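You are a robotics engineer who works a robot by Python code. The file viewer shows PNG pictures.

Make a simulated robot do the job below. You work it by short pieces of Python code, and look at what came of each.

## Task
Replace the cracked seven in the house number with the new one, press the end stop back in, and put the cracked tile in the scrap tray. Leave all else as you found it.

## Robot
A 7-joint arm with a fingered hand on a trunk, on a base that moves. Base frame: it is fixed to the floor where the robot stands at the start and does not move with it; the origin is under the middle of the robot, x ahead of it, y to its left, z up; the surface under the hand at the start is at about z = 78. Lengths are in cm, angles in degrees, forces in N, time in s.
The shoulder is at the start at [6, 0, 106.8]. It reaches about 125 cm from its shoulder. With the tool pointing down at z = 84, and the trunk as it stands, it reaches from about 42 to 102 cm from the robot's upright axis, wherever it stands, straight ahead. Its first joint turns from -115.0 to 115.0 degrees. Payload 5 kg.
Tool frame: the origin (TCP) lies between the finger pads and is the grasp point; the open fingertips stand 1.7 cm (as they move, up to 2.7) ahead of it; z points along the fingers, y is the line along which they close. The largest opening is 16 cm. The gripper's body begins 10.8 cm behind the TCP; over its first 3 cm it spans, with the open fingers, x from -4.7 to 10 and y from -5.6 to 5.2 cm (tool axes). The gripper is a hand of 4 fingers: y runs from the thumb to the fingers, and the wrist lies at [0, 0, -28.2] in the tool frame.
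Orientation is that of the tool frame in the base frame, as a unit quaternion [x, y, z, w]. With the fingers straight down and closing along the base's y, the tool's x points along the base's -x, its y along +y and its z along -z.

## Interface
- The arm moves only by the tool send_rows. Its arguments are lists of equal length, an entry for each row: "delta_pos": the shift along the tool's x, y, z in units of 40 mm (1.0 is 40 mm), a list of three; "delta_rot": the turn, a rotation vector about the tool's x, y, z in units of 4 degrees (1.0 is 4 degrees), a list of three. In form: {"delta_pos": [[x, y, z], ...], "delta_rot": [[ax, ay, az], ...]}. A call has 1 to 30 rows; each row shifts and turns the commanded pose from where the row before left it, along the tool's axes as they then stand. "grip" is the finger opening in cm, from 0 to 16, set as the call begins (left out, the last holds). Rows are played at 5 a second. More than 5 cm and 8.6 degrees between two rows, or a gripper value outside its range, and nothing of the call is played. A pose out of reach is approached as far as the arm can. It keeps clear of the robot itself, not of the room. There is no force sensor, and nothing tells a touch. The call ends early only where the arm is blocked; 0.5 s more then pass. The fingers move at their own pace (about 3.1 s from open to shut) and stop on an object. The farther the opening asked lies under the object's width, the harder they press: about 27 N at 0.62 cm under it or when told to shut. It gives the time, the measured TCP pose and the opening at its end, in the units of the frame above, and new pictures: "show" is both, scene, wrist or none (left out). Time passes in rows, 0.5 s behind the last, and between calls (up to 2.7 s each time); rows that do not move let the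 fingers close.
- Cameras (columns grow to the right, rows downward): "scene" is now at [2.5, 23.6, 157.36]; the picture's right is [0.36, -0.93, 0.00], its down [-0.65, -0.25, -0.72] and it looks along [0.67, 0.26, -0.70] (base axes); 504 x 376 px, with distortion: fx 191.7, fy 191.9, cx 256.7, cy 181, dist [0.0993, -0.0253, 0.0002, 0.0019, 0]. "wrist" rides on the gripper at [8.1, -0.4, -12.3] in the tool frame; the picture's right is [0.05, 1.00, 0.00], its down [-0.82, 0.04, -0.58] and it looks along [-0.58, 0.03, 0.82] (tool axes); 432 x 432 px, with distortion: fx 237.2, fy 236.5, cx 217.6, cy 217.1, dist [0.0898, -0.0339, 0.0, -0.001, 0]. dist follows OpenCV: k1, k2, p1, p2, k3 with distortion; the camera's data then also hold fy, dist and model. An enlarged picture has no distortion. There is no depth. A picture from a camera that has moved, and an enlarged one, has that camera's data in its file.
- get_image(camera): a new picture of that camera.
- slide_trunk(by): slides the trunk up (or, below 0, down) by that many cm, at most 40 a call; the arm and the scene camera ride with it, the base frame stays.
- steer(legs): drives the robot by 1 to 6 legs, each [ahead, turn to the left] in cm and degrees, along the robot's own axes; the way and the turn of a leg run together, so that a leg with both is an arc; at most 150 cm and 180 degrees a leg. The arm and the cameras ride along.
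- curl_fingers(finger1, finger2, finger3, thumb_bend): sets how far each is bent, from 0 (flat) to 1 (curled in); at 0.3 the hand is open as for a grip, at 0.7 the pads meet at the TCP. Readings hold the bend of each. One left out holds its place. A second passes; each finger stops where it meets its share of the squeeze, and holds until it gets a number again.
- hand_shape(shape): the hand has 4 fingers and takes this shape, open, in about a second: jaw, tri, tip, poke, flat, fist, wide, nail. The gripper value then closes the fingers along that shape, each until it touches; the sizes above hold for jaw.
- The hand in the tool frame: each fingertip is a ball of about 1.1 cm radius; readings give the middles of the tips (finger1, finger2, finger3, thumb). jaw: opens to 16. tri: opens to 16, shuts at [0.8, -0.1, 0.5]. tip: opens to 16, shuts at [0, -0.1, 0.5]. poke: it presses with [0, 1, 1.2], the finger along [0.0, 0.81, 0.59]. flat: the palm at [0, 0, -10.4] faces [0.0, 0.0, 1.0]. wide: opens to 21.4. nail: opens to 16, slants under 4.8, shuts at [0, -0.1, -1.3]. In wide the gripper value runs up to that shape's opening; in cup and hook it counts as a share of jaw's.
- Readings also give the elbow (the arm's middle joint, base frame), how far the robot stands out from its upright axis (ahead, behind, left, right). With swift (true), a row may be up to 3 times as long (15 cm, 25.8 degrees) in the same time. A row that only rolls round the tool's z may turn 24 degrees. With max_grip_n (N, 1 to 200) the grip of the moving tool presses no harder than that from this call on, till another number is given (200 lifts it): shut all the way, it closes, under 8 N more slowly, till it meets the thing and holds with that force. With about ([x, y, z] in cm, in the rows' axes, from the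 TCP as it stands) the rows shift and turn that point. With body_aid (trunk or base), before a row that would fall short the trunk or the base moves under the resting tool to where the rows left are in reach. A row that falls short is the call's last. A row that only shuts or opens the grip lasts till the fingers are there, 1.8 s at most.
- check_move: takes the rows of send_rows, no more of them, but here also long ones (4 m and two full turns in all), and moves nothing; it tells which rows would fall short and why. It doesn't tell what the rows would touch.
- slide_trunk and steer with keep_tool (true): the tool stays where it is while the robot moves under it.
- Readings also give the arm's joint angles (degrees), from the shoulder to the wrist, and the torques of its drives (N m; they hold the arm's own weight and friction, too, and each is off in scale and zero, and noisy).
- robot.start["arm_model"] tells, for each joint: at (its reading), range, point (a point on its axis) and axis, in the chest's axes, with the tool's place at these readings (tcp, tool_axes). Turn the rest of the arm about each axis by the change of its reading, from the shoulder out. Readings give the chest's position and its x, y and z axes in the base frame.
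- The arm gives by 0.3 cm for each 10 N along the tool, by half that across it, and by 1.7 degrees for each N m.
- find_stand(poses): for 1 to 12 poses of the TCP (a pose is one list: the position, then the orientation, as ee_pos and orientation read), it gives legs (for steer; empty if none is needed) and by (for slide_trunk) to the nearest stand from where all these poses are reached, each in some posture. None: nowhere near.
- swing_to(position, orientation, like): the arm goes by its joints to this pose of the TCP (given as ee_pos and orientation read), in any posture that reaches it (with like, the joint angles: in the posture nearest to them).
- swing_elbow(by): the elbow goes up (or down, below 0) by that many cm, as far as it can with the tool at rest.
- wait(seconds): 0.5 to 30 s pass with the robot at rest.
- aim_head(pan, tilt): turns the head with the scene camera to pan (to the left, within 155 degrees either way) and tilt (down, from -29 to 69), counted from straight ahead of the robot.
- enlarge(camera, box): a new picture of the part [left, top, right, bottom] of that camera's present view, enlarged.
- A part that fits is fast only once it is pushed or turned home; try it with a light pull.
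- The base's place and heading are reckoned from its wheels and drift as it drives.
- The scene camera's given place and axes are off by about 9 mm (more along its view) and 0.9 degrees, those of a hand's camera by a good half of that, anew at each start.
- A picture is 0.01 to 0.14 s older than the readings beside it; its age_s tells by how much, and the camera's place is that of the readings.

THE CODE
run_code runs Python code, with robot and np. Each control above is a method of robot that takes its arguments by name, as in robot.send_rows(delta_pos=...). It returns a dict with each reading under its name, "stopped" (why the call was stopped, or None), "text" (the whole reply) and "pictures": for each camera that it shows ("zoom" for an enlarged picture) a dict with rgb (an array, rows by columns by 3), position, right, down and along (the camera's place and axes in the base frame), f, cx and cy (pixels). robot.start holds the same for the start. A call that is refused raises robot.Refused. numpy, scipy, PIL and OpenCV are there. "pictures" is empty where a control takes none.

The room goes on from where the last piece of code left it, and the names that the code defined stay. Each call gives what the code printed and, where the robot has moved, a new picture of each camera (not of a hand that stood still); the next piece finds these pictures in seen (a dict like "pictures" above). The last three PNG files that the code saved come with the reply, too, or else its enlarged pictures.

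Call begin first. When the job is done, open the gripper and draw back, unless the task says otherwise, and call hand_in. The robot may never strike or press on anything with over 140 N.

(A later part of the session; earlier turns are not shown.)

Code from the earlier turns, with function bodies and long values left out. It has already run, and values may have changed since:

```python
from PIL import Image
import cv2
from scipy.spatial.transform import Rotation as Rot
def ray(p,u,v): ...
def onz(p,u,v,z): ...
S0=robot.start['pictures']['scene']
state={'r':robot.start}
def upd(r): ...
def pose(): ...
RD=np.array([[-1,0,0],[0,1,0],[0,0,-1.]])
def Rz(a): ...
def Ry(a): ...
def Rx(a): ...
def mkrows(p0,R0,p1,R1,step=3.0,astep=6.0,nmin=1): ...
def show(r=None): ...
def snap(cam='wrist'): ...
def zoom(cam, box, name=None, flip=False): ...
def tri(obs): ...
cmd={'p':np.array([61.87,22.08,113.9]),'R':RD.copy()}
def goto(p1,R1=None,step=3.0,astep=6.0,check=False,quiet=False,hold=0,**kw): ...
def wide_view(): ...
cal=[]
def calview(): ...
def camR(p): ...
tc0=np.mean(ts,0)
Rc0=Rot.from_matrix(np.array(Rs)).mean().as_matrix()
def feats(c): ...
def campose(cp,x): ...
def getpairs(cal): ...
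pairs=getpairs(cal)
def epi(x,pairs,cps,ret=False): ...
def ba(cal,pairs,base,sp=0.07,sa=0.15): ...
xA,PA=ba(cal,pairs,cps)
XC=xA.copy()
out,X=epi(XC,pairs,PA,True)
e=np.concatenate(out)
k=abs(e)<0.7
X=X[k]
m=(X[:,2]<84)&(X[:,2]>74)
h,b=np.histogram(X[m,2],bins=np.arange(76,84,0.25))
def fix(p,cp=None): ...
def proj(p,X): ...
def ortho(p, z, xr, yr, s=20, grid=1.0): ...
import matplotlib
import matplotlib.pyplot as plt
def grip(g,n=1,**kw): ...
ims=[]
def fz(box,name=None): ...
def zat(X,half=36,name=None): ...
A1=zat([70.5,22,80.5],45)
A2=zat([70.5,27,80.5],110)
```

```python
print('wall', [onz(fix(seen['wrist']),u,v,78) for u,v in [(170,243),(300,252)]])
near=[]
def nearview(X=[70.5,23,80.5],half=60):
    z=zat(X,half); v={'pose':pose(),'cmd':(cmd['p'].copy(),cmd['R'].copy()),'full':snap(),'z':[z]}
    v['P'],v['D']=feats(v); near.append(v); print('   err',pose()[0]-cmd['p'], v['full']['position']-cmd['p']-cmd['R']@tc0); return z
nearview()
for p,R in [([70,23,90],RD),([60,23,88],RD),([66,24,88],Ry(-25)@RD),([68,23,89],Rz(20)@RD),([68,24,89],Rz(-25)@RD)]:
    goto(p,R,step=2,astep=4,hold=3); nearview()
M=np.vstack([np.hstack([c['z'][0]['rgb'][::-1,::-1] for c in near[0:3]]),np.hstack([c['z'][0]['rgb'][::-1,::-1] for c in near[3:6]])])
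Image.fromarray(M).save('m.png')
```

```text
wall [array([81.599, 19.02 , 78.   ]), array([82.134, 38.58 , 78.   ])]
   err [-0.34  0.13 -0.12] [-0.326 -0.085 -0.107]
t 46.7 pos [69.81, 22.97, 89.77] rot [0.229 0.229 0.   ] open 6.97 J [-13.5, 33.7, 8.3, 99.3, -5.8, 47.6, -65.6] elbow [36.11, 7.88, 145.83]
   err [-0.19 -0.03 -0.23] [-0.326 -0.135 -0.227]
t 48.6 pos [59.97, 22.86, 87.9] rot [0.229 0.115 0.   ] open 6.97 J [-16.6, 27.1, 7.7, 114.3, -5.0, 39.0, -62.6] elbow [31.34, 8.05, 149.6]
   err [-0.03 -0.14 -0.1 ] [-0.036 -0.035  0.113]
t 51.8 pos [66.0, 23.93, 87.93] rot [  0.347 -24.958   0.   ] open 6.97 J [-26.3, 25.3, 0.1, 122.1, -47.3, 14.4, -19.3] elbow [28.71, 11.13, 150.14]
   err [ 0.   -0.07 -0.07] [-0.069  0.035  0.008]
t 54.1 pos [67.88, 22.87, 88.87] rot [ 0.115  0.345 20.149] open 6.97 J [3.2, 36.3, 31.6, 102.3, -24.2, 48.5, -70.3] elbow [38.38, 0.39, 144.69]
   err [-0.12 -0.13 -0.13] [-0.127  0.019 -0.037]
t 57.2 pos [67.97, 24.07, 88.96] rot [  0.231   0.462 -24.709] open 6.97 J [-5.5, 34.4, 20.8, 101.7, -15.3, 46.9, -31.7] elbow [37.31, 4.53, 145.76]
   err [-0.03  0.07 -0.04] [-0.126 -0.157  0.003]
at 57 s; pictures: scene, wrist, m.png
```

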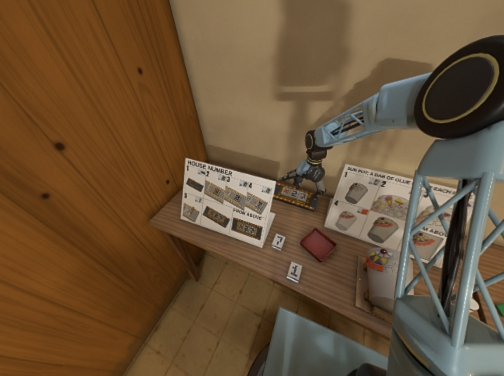

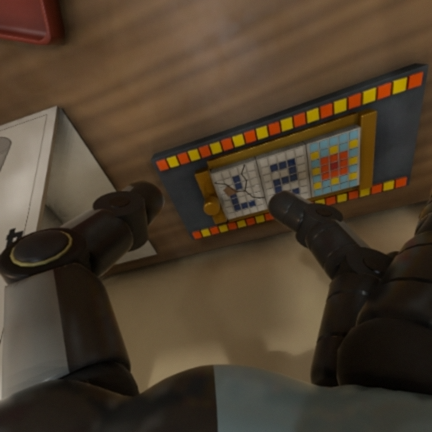

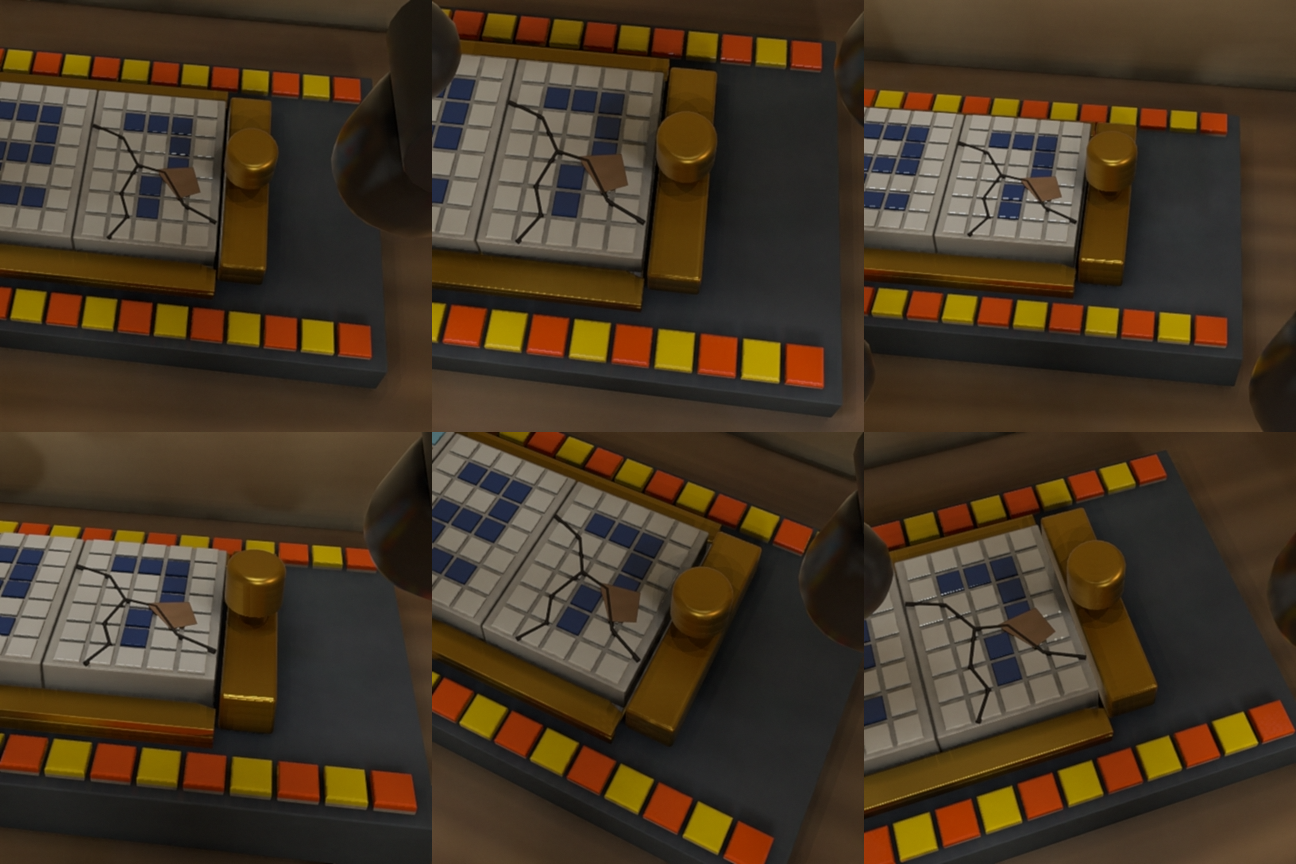

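```python
def bestpose(c):
    Rc=Rot.from_matrix(camR(c['full'])).as_matrix(); R3=Rc@Rc0.T
    Rm=Rot.from_matrix(np.array([R3,c['pose'][1],c['cmd'][1]])).mean().as_matrix()
    p3=c['full']['position']-Rm@tc0
    return (0.4*p3+0.45*c['pose'][0]+0.15*c['cmd'][0],Rm)
allv=cal+near
pairs2=getpairs(allv)
base=[bestpose(c) for c in allv]
# drop gross outliers
out=epi(XC,pairs2,base,True)[0]
pairs2=[(i,j,a[abs(e)<12],b[abs(e)<12]) for (i,j,a,b),e in zip(pairs2,out) if (abs(e)<12).sum()>5]
print([(i,j,len(a)) for i,j,a,b in pairs2 if j>6])
XC,PP=ba(allv,pairs2,base,sp=0.07,sa=0.12)
N=[fix(c['z'][0],PP[7+i]) for i,c in enumerate(near)]
def T(*obs):  # coordinates in the flipped 3x2 montage
    o=[]
    for u,v in obs:
        i=int(u//432)+3*int(v//432); o.append((N[i],431-u%432,431-v%432))
    return tri(o)
print('knob top',T((253,150),(686,138),(1112,148),(256,564),(701,592),(1096,563)))
print('bar FR top',T((266,268),(701,279),(1123,262),(274,697),(673,731),(1156,688)))
print('bar FL top',T((222,266),(648,276),(1081,260),(221,695),(626,709),(1112,701)))
print('bar FR bottom',T((264,283),(698,292),(1121,283),(272,731)))
print('bar BR top',T((271,99),(717,71),(760,546),(1086,508)))
print('crack A',T((94,126),(511,103),(960,143),(79,567),(557,517),(907,604)))
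print('crack B',T((214,221),(642,221),(1074,221),(213,651),(637,660),(1084,657)))
print('crack C',T((111,236),(519,240),(977,230),(86,663),(519,638),(978,721)))
print('plate FR top',T((386,371),(842,402),(1242,357)))
print('plate FR bot',T((380,386),(833,415),(1236,383)))
print('plate BR top',T((372,79),(834,42),(1240,114),(1169,450)))
print('red FR corner',T((371,356),(823,386),(1227,344),(416,809)))
print('rail FR top',T((214,285),(642,301),(1074,281),(213,727),(613,735),(1111,728)))
```

```text
[(0, 7, 82), (0, 8, 74), (0, 9, 35), (0, 10, 22), (0, 11, 79), (0, 12, 50), (1, 7, 73), (1, 8, 90), (1, 9, 42), (1, 10, 40), (1, 11, 72), (1, 12, 59), (2, 7, 128), (2, 8, 121), (2, 9, 63), (2, 10, 31), (2, 11, 100), (2, 12, 100), (3, 7, 50), (3, 8, 49), (3, 9, 22), (3, 10, 16), (3, 11, 40), (3, 12, 34), (4, 7, 51), (4, 8, 30), (4, 9, 31), (4, 10, 9), (4, 11, 39), (4, 12, 22), (5, 7, 36), (5, 8, 37), (5, 9, 21), (5, 10, 10), (5, 11, 40), (5, 12, 16), (6, 7, 31), (6, 8, 40), (6, 9, 23), (6, 11, 28), (6, 12, 32), (7, 8, 144), (7, 9, 99), (7, 10, 51), (7, 11, 129), (7, 12, 149), (8, 9, 70), (8, 10, 43), (8, 11, 162), (8, 12, 115), (9, 10, 145), (9, 11, 68), (9, 12, 52), (10, 11, 43), (10, 12, 42), (11, 12, 114)]
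cam [ 0.393 -0.231 -0.6  ] [-0.534  0.6   -0.417] sd [0.077 0.074 0.119] [0.084 0.086 0.133] med 0.25738139203059784
[[ 0.024  0.052  0.016 -0.079 -0.028 -0.026]
 [-0.017 -0.025 -0.033  0.042 -0.087  0.099]
 [-0.001 -0.01  -0.02  -0.07  -0.001 -0.058]
 [-0.059 -0.008 -0.073 -0.034 -0.004 -0.025]
 [ 0.058  0.018  0.07   0.035 -0.077 -0.015]
 [-0.03  -0.022  0.015  0.084 -0.047  0.064]
 [ 0.007  0.036 -0.003  0.032 -0.049 -0.002]
 [ 0.057 -0.035  0.038  0.024 -0.007 -0.046]
 [-0.025 -0.004  0.01   0.01   0.079 -0.005]
 [-0.026 -0.036 -0.016 -0.033  0.029 -0.029]
 [-0.04  -0.003 -0.029  0.033  0.053  0.005]
 [ 0.057  0.004  0.021 -0.007  0.091  0.027]
 [-0.004  0.035  0.003  0.026  0.054  0.04 ]]
knob top (array([71.672, 21.951, 82.551]), [0.03, 0.01, 0.03, 0.02, 0.01, 0.03])
bar FR top (array([68.558, 21.444, 80.796]), [0.04, 0.04, 0.01, 0.05, 0.02, 0.09])
bar FL top (array([68.587, 22.749, 80.78 ]), [0.02, 0.02, 0.03, 0.03, 0.03, 0.01])
bar FR bottom (array([68.587, 21.416, 79.705]), [0.07, 0.02, 0.03, 0.03])
bar BR top (array([74.659, 21.111, 81.068]), [0.04, 0.03, 0.02, 0.08])
crack A (array([73.328, 27.026, 80.964]), [0.02, 0.01, 0.02, 0.01, 0.02, 0.01])
crack B (array([69.952, 23.004, 80.998]), [0.01, 0.01, 0.01, 0.01, 0.02, 0.01])
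crack C (array([69.238, 26.146, 81.056]), [0.0, 0.03, 0.2, 0.07, 0.02, 0.08])
plate FR top (array([66.116, 17.784, 79.529]), [0.03, 0.02, 0.01])
plate FR bot (array([66.075, 17.73 , 78.185]), [0.04, 0.03, 0.01])
plate BR top (array([76.713, 17.275, 79.841]), [0.0, 0.06, 0.03, 0.03])
red FR corner (array([66.445, 18.248, 79.709]), [0.0, 0.01, 0.01, 0.01])
rail FR top (array([68.123, 22.918, 80.209]), [0.07, 0.02, 0.06, 0.03, 0.08, 0.04])
at 57 s; pictures: none, as the robot has not moved
```

```python
goto([62,24,96],Ry(-20)@RD,step=2,astep=5,hold=1)
def toolcam(z,x=None):
    x=XC if x is None else x
    q=dict(z); q['position']=tc0+x[:3]; q['right'],q['down'],q['along']=(Rc0@Rot.from_rotvec(x[3:6]).as_matrix()).T; return q
def circ(q,c,r=1.1):
    d=c-q['position']; L=np.linalg.norm(d); d=d/L; a=np.cross(d,[0,1,0.1]); a/=np.linalg.norm(a); b=np.cross(d,a)
    t=np.linspace(0,2*np.pi,60); rr=r/np.sqrt(1-(r/L)**2)
    return proj(q,c+rr*(np.outer(np.cos(t),a)+np.outer(np.sin(t),b)))
tipz=[];ims=[]
for g in (7,3,1.5):
    r=grip(g,n=6); tips=np.mean([upd(robot.wait(seconds=0.5))['fingertips'] for _ in range(3)],0); print(tips)
    row=[]
    for k in (3,1):
        u,v=proj(toolcam(cal[0]['full']),tips[k])[0]
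        z=zoom('wrist',[u-36,v-36,u+36,v+36]); tipz.append((z,tips[k]))
        im=np.clip(z['rgb']*1.8,0,255).astype(np.uint8)
        for x,col in ((XC,(0,255,0)),(np.zeros(6),(255,0,0))):
            for a in circ(toolcam(z,x),tips[k]): cv2.circle(im,tuple(int(round(t)) for t in a),1,col,-1)
        row.append(im)
    ims.append(np.vstack(row))
Image.fromarray(np.hstack(ims)).save('m.png')
```

```text
t 59.2 pos [61.94, 23.99, 96.06] rot [  0.115 -19.81    0.115] open 6.97 J [-10.0, 16.8, 19.7, 121.4, -32.0, 28.6, -35.5] elbow [24.06, 4.63, 153.29]
open 6.97 tips [[3.03, 12.55, -1.48], [0.06, 4.43, 0.61], [-2.97, 12.44, -1.53], [-0.06, -4.86, 0.46]] bend [0.02, 0.53, 0.01, 0.53]
[[ 3.03 12.55 -1.48]
 [ 0.06  4.43  0.61]
 [-2.97 12.44 -1.53]
 [-0.06 -4.86  0.46]]
open 2.93 tips [[3.03, 12.55, -1.48], [-0.06, 2.67, 0.78], [-2.97, 12.44, -1.53], [-0.03, -2.72, 0.43]] bend [0.01, 0.62, 0.02, 0.63]
[[ 3.03 12.55 -1.48]
 [-0.06  2.67  0.78]
 [-2.97 12.44 -1.53]
 [-0.03 -2.72  0.43]]
open 1.47 tips [[2.95, 12.37, -1.43], [0.02, 1.77, 0.56], [-2.97, 12.44, -1.53], [-0.01, -2.0, 0.4]] bend [0.02, 0.66, 0.01, 0.66]
[[ 2.95 12.37 -1.43]
 [ 0.02  1.77  0.56]
 [-2.97 12.44 -1.53]
 [-0.01 -2.    0.4 ]]
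at 69 s; pictures: scene, wrist, m.png
```

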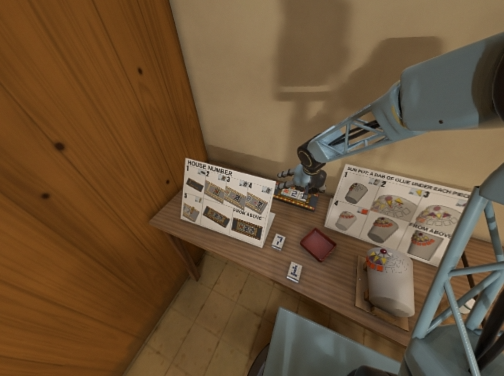

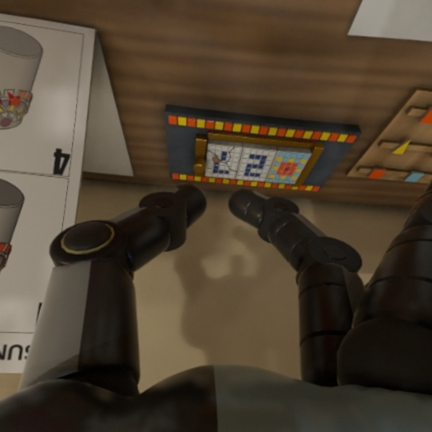

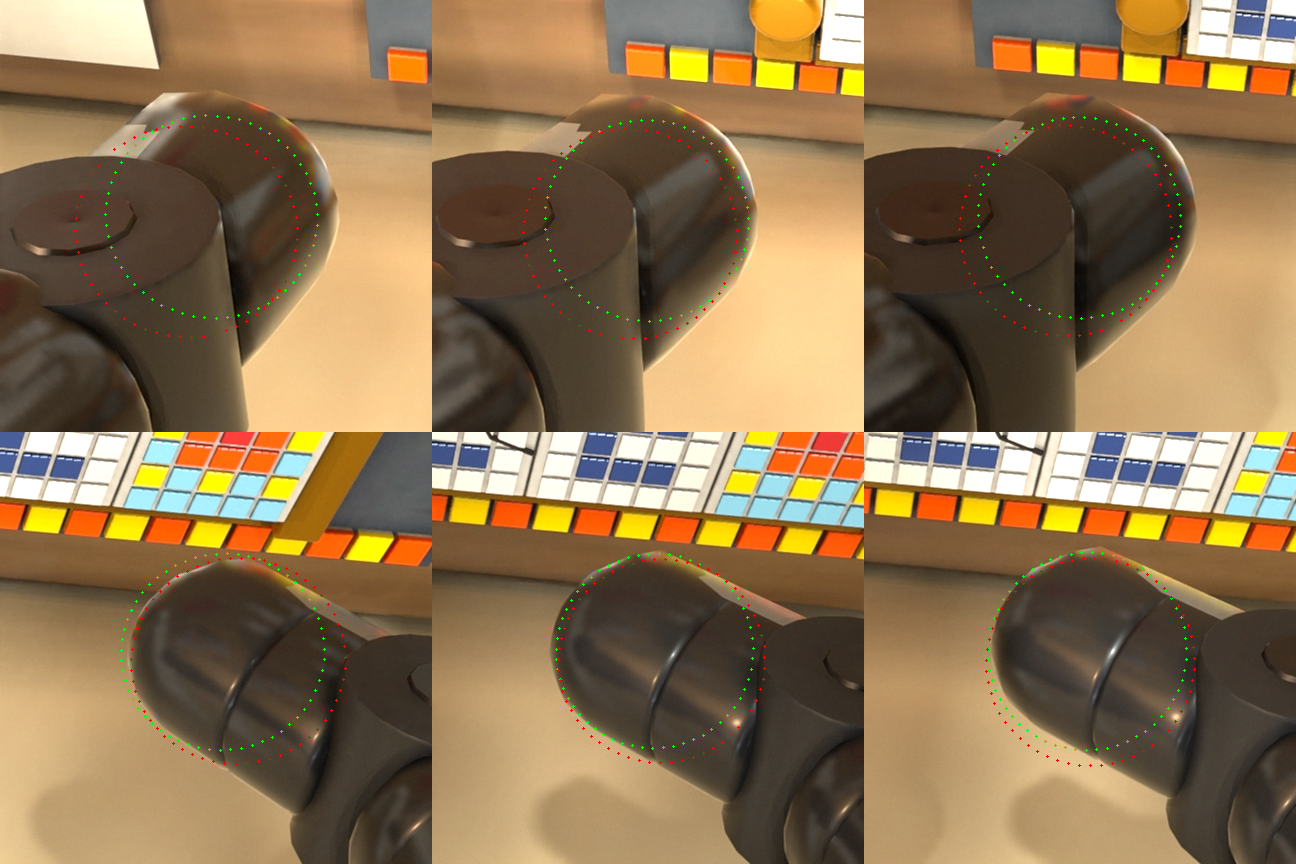

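```python
grip(7,n=4)
goto([62,22,96],RD,step=2,astep=5)
goto([47,22,96],RD,step=3,hold=1)
goto([43,22,94],RD,step=3,hold=2)
def curpose():
    c={'pose':pose(),'cmd':(cmd['p'].copy(),cmd['R'].copy()),'full':snap()}
    return bestpose(c)
def zat(X,half=36,name=None,cp=None):
    cp=cp or curpose()
    w=fix(cal[0]['full'],cp); u,v=proj(w,X)[0]
    u=np.clip(u,half,432-half); v=np.clip(v,half,432-half)
    return fix(zoom('wrist',[u-half,v-half,u+half,v+half],name),cp)
B1=zat([44,29,79.5],50); 
z=zoom('scene',[178,195,208,222])
Image.fromarray(np.hstack([B1['rgb'][::-1,::-1],cv2.resize(z['rgb'],(579,432))])).save('m.png')
```

```text
open 6.92 tips [[2.95, 12.37, -1.43], [0.02, 4.61, 0.67], [-2.97, 12.44, -1.53], [-0.01, -4.74, 0.37]] bend [0.02, 0.52, 0.01, 0.53]
t 72.8 pos [62.03, 21.99, 95.98] rot [0.229 0.229 0.229] open 6.89 J [1.0, 24.3, 27.7, 109.2, -14.1, 50.1, -56.5] elbow [30.08, 2.11, 150.67]
t 74.4 pos [46.91, 21.98, 96.0] rot [0.229 0.229 0.229] open 6.89 J [1.0, 10.6, 31.6, 128.5, -7.8, 42.8, -54.3] elbow [18.83, 1.92, 154.96]
t 75.7 pos [43.02, 22.07, 94.1] rot [0.229 0.229 0.229] open 6.89 J [-0.4, 9.2, 32.4, 133.7, -7.4, 38.9, -51.9] elbow [17.54, 2.26, 155.5]
at 76 s; pictures: scene, wrist, m.png
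```

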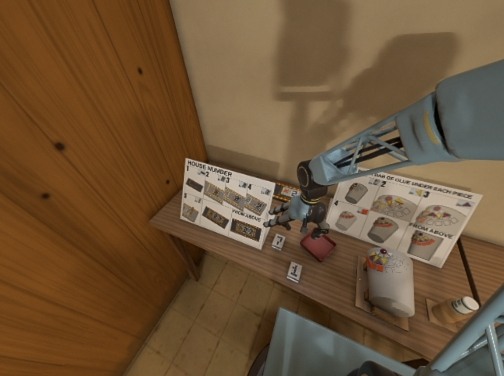

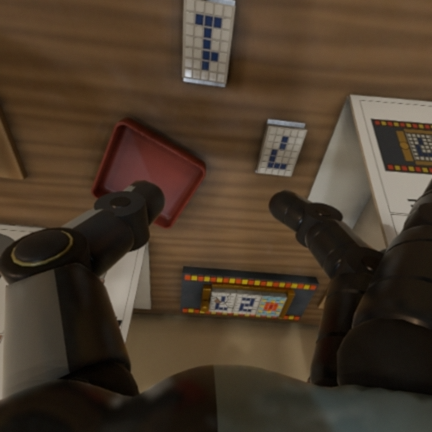

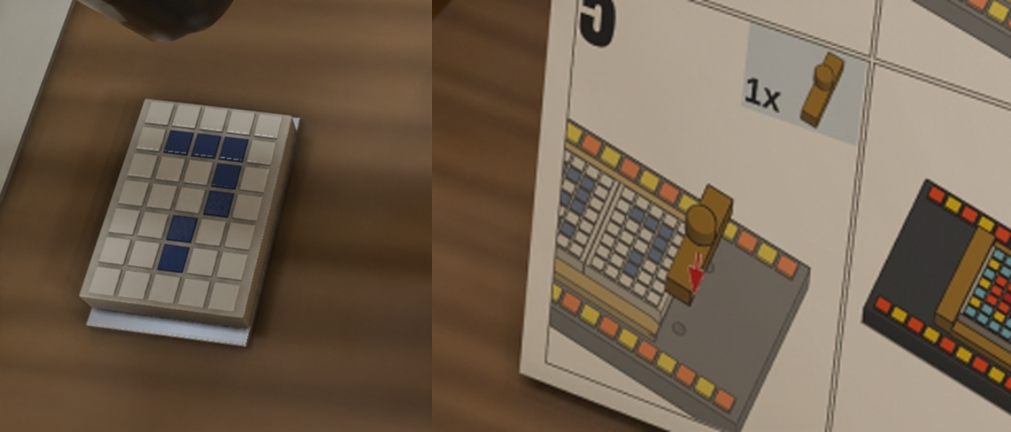

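```python
F=[fix(c['full'],PP[i]) for i,c in enumerate(cal)]
def TF(*obs):
    return tri([(F[1+int(u//432)+3*int(v//432)],u%432,v%432) for u,v in obs])
print('c1 top',TF((1192,135),(325,603),(1131,552)))
print('c1 bot',TF((1143,58),(298,440),(722,479),(1151,463),(364,23)))
print('c1 back',TF((1130,162),(271,566),(705,577),(1134,579),(274,121)))
print('c2 top',TF((51,159),(619,260),(130,713),(624,706),(963,670)))
print('c2 bot',TF((172,27),(592,120),(1021,160),(157,564),(608,577),(1032,579)))
print('c2 back',TF((639,195),(1020,244),(161,641),(1030,650)))
for n,(u,v) in dict(TL=(145,99),TR=(291,115),BL=(81,296),BR=(245,316)).items(): print(n,onz(B1,431-u,431-v,79.5))
for n,(u,v) in dict(fBL=(87,325),fBR=(246,346),fTR=(299,118)).items(): print(n,onz(B1,431-u,431-v,78.4))
s=snap('scene'); 
a=cv2.resize(S0['rgb'][140:290,160:350],None,fx=4,fy=4,interpolation=cv2.INTER_CUBIC); b=cv2.resize(s['rgb'][140:290,160:350],None,fx=4,fy=4,interpolation=cv2.INTER_CUBIC)
Image.fromarray(np.hstack([a,cv2.addWeighted(a,.5,255-b,.5,0)])).save('m.png'); print(s['position'])
```

```text
c1 top (array([ 54.235,  35.71 , 104.547]), [0.12, 0.14, 0.04])
c1 bot (array([39.212, 35.642, 78.747]), [0.15, 0.13, 0.04, 0.13, 0.16])
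c1 back (array([58.262, 35.573, 78.017]), [0.07, 0.1, 0.02, 0.25, 0.12])
c2 top (array([ 73.964,  11.537, 104.056]), [0.42, 0.32, 0.47, 0.52, 1.54])
c2 bot (array([59.306, 12.167, 78.392]), [0.58, 0.11, 0.21, 0.18, 0.18, 0.97])
c2 back (array([78.156, 11.432, 78.909]), [0.49, 0.33, 0.18, 0.11])
TL [47.22  31.677 79.5  ]
TR [46.989 27.375 79.5  ]
BL [41.616 31.968 79.5  ]
BR [41.394 27.643 79.5  ]
fBL [41.174 32.022 78.4  ]
fBR [40.923 27.724 78.4  ]
fTR [47.409 27.36  78.4  ]
[  2.5   23.62 157.36]
at 76 s; pictures: m.png
```

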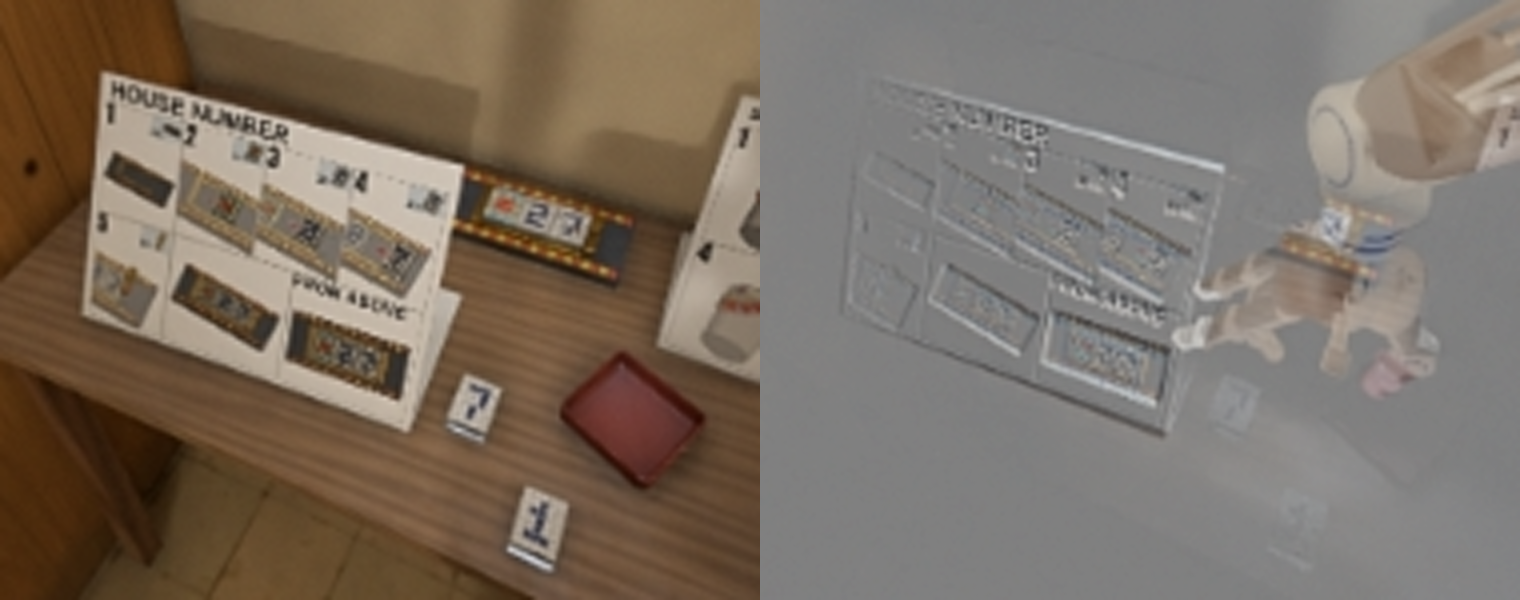

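```python
def seg(a,b,r,n=6): return [np.r_[np.array(a)+(np.array(b,float)-a)*t,r] for t in np.linspace(0,1,n)]
def handpts(tips=None):
    tips=np.array(tips if tips is not None else state['r']['fingertips']); P=[]
    for x in (-3.5,0,3.5):
        for y in (-4.2,0,4.2): P+=seg([x,y,-11.5],[x,y,-19],1.6,4)
    P+=seg([8.5,-0.4,-12.3],[8.5,-0.4,-16],2.0,3)+seg([0,0,-22],[0,0,-33],5.5,5)
    for k in range(4):
        t=tips[k]; s=-1 if k==3 else 1
        kn=np.array([t[0],s*(0.5*abs(t[1])+4.5),-4.5]) if abs(t[1])<11 else np.array([t[0],8.8,-6])
        P+=seg([t[0],s*4.2,-11],kn,1.6)+seg(kn,t,1.4,6)[:-1]+[np.r_[t,1.3 if k==3 else 1.1]]
    return np.array(P)
def d2tri(P,T):
    d=[];ins=np.ones(len(P),bool)
    for i in range(3):
        a,b=np.array(T[i]),np.array(T[(i+1)%3]); e=b-a; t=np.clip((P-a)@e/(e@e),0,1); d.append(np.linalg.norm(P-a-np.outer(t,e),axis=1))
        ins&=(e[0]*(P-a)[:,1]-e[1]*(P-a)[:,0])<=0
    return np.where(ins,0,np.min(d,0))
def clearance(p,R,H=None):
    H=handpts() if H is None else H; W=p+H[:,:3]@R.T; r=H[:,3]
    d1=np.hypot(d2tri(W[:,[0,2]],[(38.5,78),(54,105),(58.3,78)]),np.maximum(35.5-W[:,1],0))-r
    d2=np.hypot(d2tri(W[:,[0,2]],[(59,78),(74,104.5),(78.3,78)]),np.maximum(W[:,1]-12.3,0))-r
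    return np.array([d1.min(),d2.min(),(81.3-W[:,0]-r).min(),(W[:,2]-r).min()])
def pathclear(p0,R0,p1,R1,H=None):
    rv=Rot.from_matrix(R0.T@R1).as_rotvec()
    return np.min([clearance(p0+(p1-p0)*t,R0@Rot.from_rotvec(rv*t).as_matrix(),H) for t in np.linspace(0.05,1,30)],0)
_goto=goto
def goto(p1,R1=None,margin=1.0,**kw):
    R1=cmd['R'] if R1 is None else R1; p1=np.array(p1,float)
    c=pathclear(cmd['p'],cmd['R'],p1,R1)
    if c[:3].min()<margin: raise Exception('clearance card1,card2,wall,lowest %s'%c)
    if not kw.get('quiet'): print('clear',c.round(1),end=' ')
    return _goto(p1,R1,**kw)
print(clearance(cmd['p'],cmd['R']), pathclear(np.array([62,22,96.]),RD,np.array([47,22,96.]),RD))
goto([43,18,94])
goto([56,18,94])
print(pathclear(cmd['p'],RD,np.array([62,22,94.]),RD))
```

```text
[ 1.333 20.877 32.8   92.23 ] [ 0.03  7.05 14.55 94.23]
clear [ 1.4 20.3 32.8 92.2] t 76.6 pos [42.98, 17.95, 94.07] rot [0.344 0.229 0.229] open 6.9 J [3.8, 7.0, 31.0, 136.2, -5.2, 38.0, -59.0] elbow [15.78, 1.55, 155.81]
clear [ 4.   9.  19.8 92.2] t 78.1 pos [55.94, 18.1, 94.04] rot [0.229 0.344 0.115] open 6.9 J [3.5, 19.1, 27.1, 120.0, -11.9, 43.9, -59.2] elbow [26.09, 0.87, 152.86]
[ 1.786  5.774 13.8   92.23 ]
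at 78 s; pictures: scene, wrist
```

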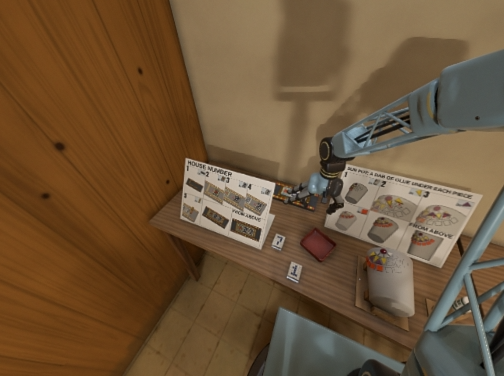

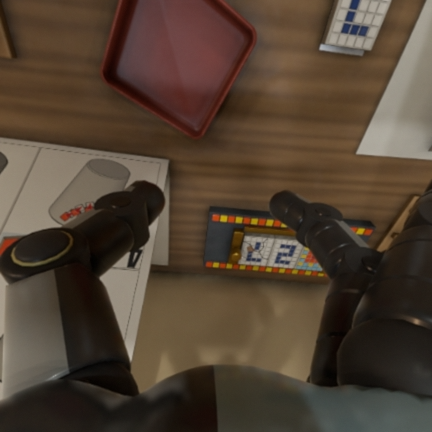

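```python
YAW=-2.75
RP=Rz(YAW)
RK=RP@Rx(3.5)@RD
goto([62,21.5,92]); grip(3.2,n=5)
KN=np.array([71.66,21.94,82.55])
# grasp mid point in the tool frame
GM=np.array([0,0,0.53])
def tcp_for(X,R,g=GM): return np.array(X)-R@g
goto(tcp_for([KN[0],KN[1],86.5],RK),RK,step=2,hold=1)
goto(tcp_for([KN[0],KN[1],84.2],RK),RK,step=0.8,hold=2)
def mark(z,Xs,col=(0,255,0),im=None,gain=1.5):
    im=np.clip(z['rgb']*gain,0,255).astype(np.uint8) if im is None else im
    for a in proj(z,np.array(Xs,float)): cv2.circle(im,tuple(int(round(t)) for t in a),2,col,-1)
    return im
def ring(c,r,n=24): t=np.linspace(0,2*np.pi,n,endpoint=False); return np.array(c)+np.c_[r*np.cos(t),r*np.sin(t),0*t]
cp=curpose(); print(cp[0]-cmd['p'])
z=zat(KN,50,cp=cp)
im=mark(z,ring(KN,0.75)); im=mark(z,[[73.328,27.026,80.964],[69.952,23.004,80.998],[69.238,26.146,81.056],[66.445,18.248,79.709]],(255,0,0),im)
s=zoom('scene',[285,170,335,215])
Image.fromarray(np.hstack([cv2.resize(im[::-1,::-1],(752,752)),cv2.resize(s['rgb'],None,fx=2,fy=2)])).save('m.png')
```

```text
clear [ 2.   4.7 13.8 90.2] t 79.1 pos [62.03, 21.54, 91.92] rot [0.115 0.229 0.115] open 6.9 J [-0.6, 26.9, 25.3, 111.0, -15.3, 45.7, -55.8] elbow [32.05, 2.32, 149.59]
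open 3.11 tips [[2.95, 12.52, -1.54], [0.01, 2.61, 0.61], [-3.06, 11.88, -0.99], [-0.02, -2.91, 0.58]] bend [0.01, 0.62, 0.05, 0.62]
clear [ 2.8  1.7  4.2 85. ] t 83.2 pos [71.52, 21.89, 86.81] rot [ 3.439  0.115 -2.752] open 3.11 J [0.0, 38.3, 23.6, 98.8, -15.7, 45.2, -57.4] elbow [40.23, 1.76, 143.65]
clear [11.1  1.8  4.2 82.7] t 84.3 pos [71.56, 21.95, 84.71] rot [ 3.439  0.115 -2.752] open 3.11 J [-0.4, 40.0, 22.9, 99.1, -16.4, 43.3, -57.0] elbow [41.13, 1.78, 142.41]
[-0.059  0.029 -0.064]
at 84 s; pictures: scene, wrist, m.png
```

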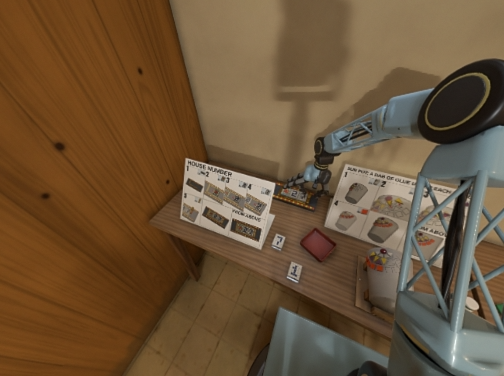

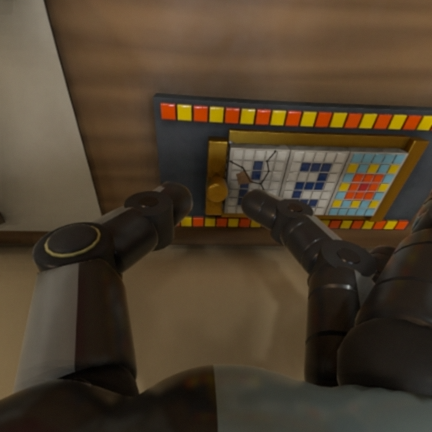

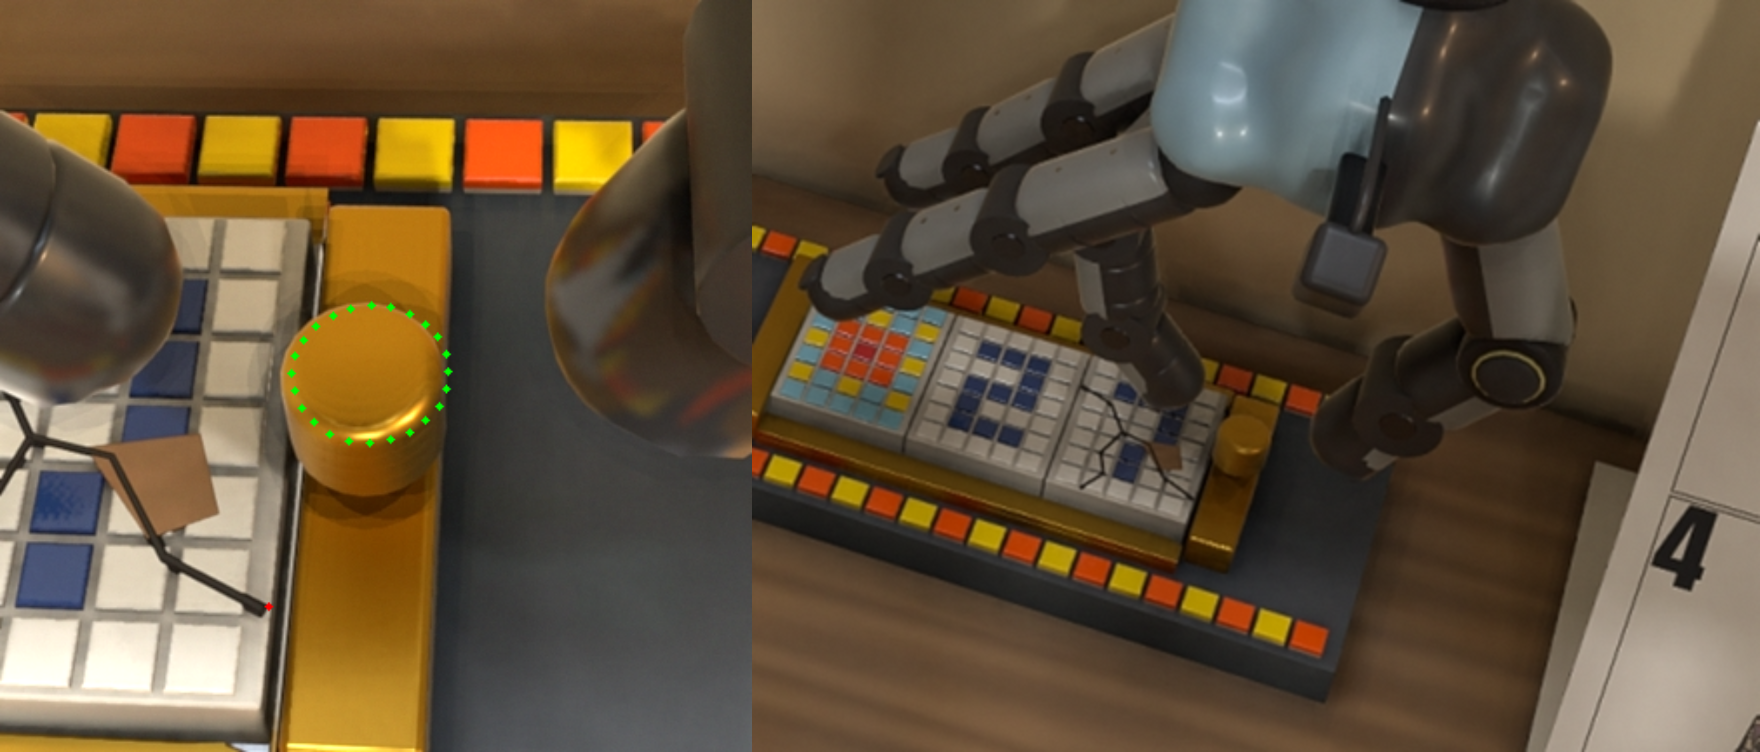

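```python
REF0=zat([70.5,22,80],90)
KN=np.array([71.68,22.0,82.55])
def duo(X,half=50,box=[285,170,335,215],name='m.png'):
    cp=curpose(); z=zat(X,half,cp=cp); s=zoom('scene',box)
    im=np.clip(z['rgb']*1.4,0,255).astype(np.uint8)
    Image.fromarray(np.hstack([cv2.resize(im[::-1,::-1],(752,752),interpolation=cv2.INTER_CUBIC),cv2.resize(s['rgb'],None,fx=2,fy=2,interpolation=cv2.INTER_CUBIC)])).save(name)
    print('pose err',cp[0]-cmd['p'],np.degrees(Rot.from_matrix(cp[1]@cmd['R'].T).as_rotvec()),'tq',state['r']['joint torques'])
    return z
goto(tcp_for([KN[0]+0.04,KN[1],82.6],RK),RK,step=0.5,hold=2); print(state['r']['joint torques'],state['r']['fingertips'])
goto(tcp_for([KN[0]+0.04,KN[1],82.15],RK),RK,step=0.2,hold=2); print(state['r']['joint torques'],state['r']['fingertips'])
z=duo(KN)
```

```text
clear [10.9  1.8  4.1 81.1] t 85.8 pos [71.44, 21.96, 83.0] rot [ 3.439  0.115 -2.752] open 3.11 J [-0.9, 41.2, 22.4, 99.4, -17.0, 41.8, -56.5] elbow [41.89, 2.13, 141.52]
[0.32, -30.31, 3.9, -13.34, -0.17, -0.15, -0.28] [[2.95, 12.52, -1.54], [0.01, 2.61, 0.61], [-3.06, 11.88, -0.99], [-0.02, -2.91, 0.58]]
clear [10.9  1.9  4.1 80.6] t 87.1 pos [71.58, 22.06, 82.79] rot [ 3.669  0.    -2.751] open 3.17 J [-0.9, 41.5, 22.4, 99.4, -17.0, 41.5, -56.6] elbow [41.78, 2.24, 141.2]
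[1.26, -28.53, 3.41, -11.42, -0.22, -0.16, -0.28] [[2.95, 12.52, -1.54], [0.01, 2.61, 0.61], [-3.06, 11.88, -0.99], [-0.02, -2.91, 0.58]]
pose err [-0.129  0.138  0.078] [0.111 0.071 0.032] tq [1.26, -28.53, 3.41, -11.42, -0.22, -0.16, -0.28]
at 87 s; pictures: scene, wrist, m.png
```

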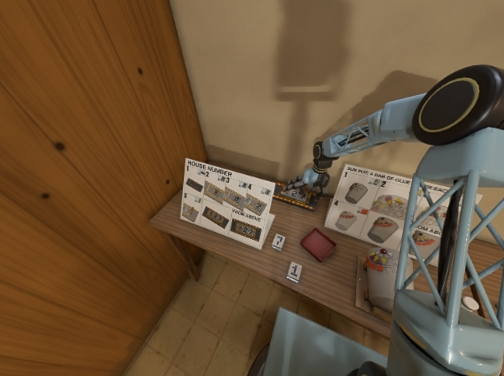

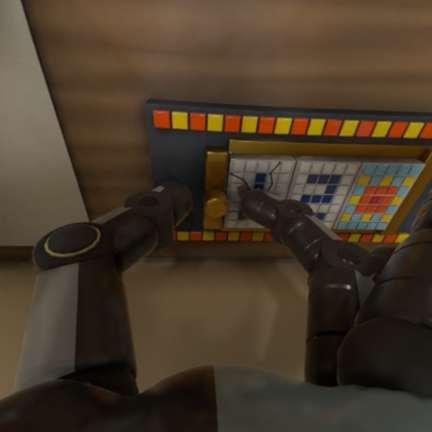

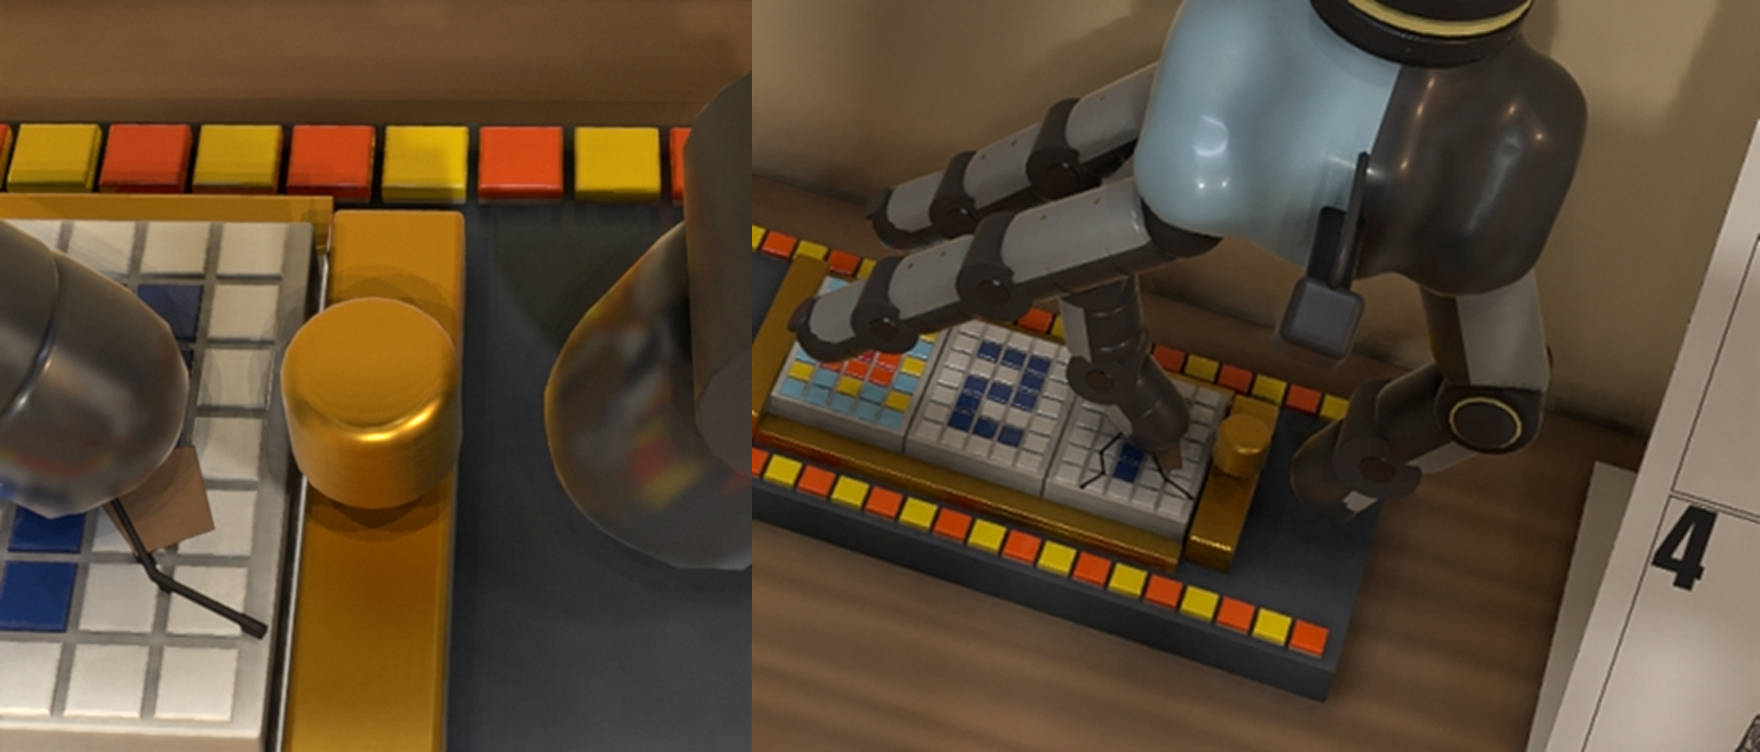

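```python
goto(cmd['p']+[0.08,-0.04,0.13],hold=2); print(state['r']['joint torques'])
r=grip(0,n=8,max_grip_n=22); show(); print(r['joint torques'])
z=duo(KN)
```

```text
clear [10.9  1.8  4.1 80.6] t 87.8 pos [71.64, 21.97, 82.84] rot [ 3.669  0.115 -2.637] open 3.12 J [-0.9, 41.4, 22.4, 99.3, -17.0, 41.7, -56.6] elbow [42.11, 2.22, 141.93]
[-0.12, -29.38, 3.23, -12.47, -0.32, -0.09, -0.29]
open 1.19 tips [[3.03, 9.72, 0.42], [-0.02, 1.55, 0.62], [-3.08, 10.2, 0.21], [0.04, -1.74, 0.31]] bend [0.25, 0.68, 0.19, 0.67]
t 90.6 pos [71.64, 21.94, 82.82] rot [ 3.554  0.115 -2.637] open 1.19 J [-0.9, 41.4, 22.4, 99.3, -17.0, 41.7, -56.6] elbow [42.08, 2.14, 141.35]
[-0.15, -29.72, 4.26, -12.83, -0.01, -0.3, -0.25]
pose err [-0.191  0.064  0.025] [0.034 0.13  0.049] tq [-0.15, -29.72, 4.26, -12.83, -0.01, -0.3, -0.25]
at 91 s; pictures: scene, wrist, m.png
```

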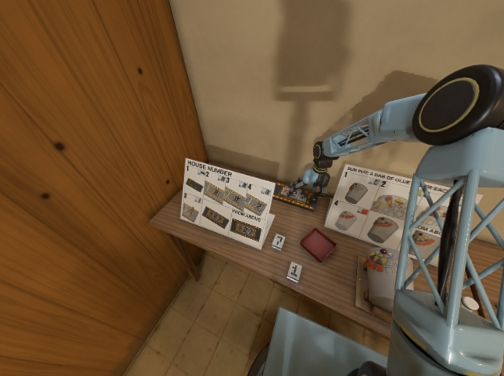

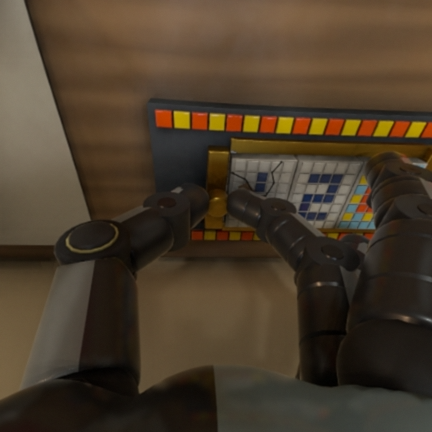

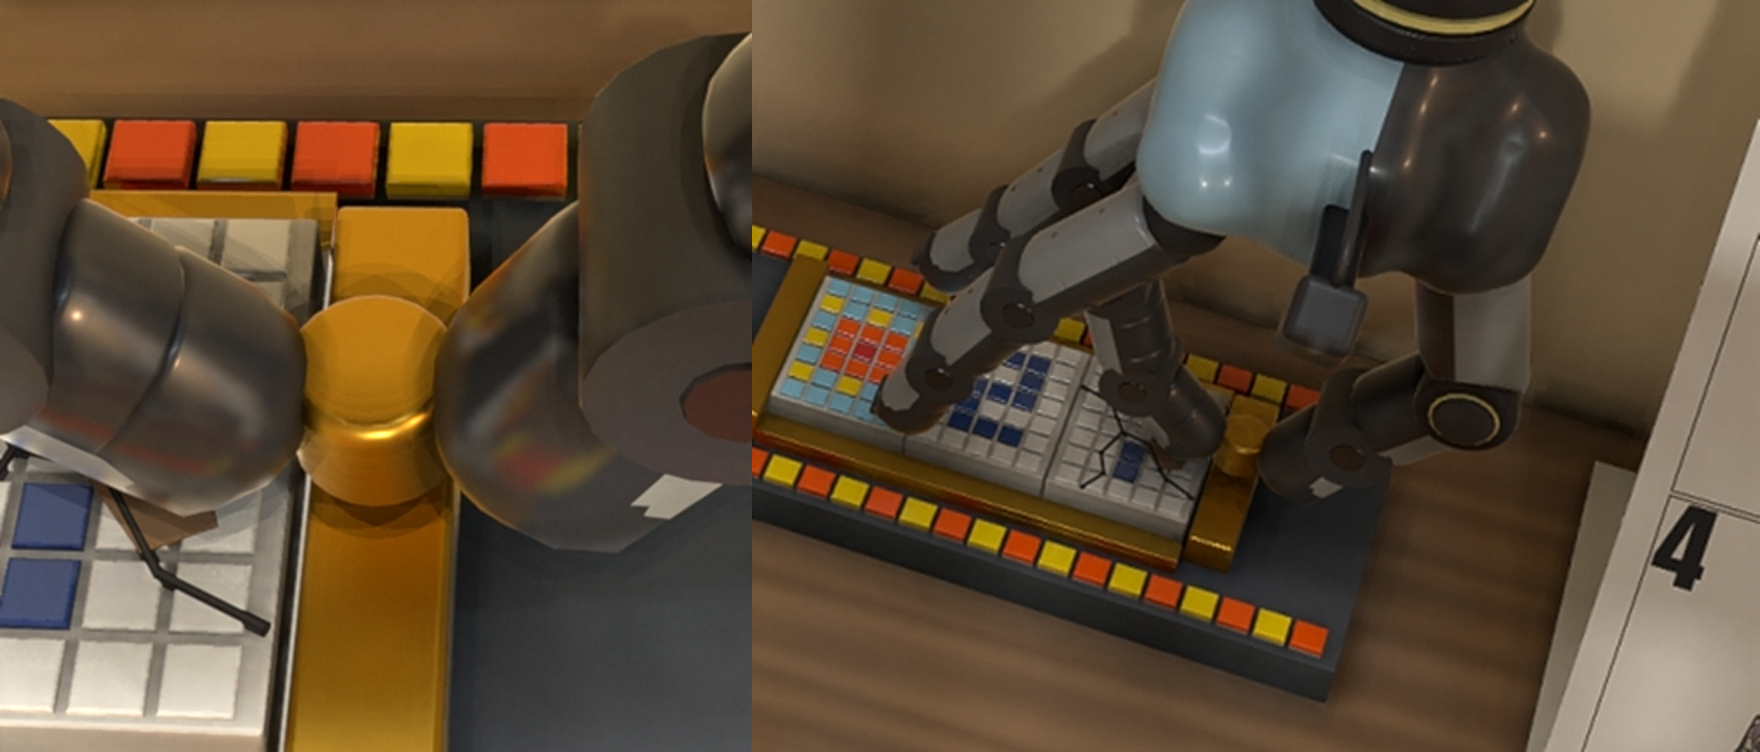

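```python
G0=(cmd['p'].copy(),cmd['R'].copy()); G0meas=curpose(); G0img=zat([70.5,22,80],90,cp=G0meas); G0z=z
r=upd(robot.wait(seconds=1)); print(r['fingertips'],r['bend'],r['opening'])
for i in range(3):
    r=goto(cmd['p']+[0,0,0.2],step=0.1,hold=1,quiet=True); print(r['ee_pos'],r['opening'],r['joint torques'],r['bend'])
z=duo(KN)
```

```text
[[2.94, 9.51, 0.36], [-0.02, 1.55, 0.62], [-3.08, 10.2, 0.21], [0.04, -1.74, 0.31]] [0.27, 0.68, 0.19, 0.67] 1.19
[71.65, 21.94, 82.95] 1.19 [0.16, -30.89, 3.72, -13.09, -0.14, -0.13, -0.28] [0.27, 0.68, 0.19, 0.67]
[71.89, 21.91, 83.07] 1.18 [0.71, -30.46, 4.15, -14.32, -0.22, -0.23, -0.3] [0.27, 0.68, 0.19, 0.67]
[71.75, 21.97, 83.31] 1.18 [0.96, -30.84, 4.07, -14.02, -0.12, -0.15, -0.27] [0.27, 0.68, 0.19, 0.67]
pose err [-0.025  0.051 -0.076] [0.052 0.119 0.046] tq [0.96, -30.84, 4.07, -14.02, -0.12, -0.15, -0.27]
at 94 s; pictures: scene, wrist, m.png
```

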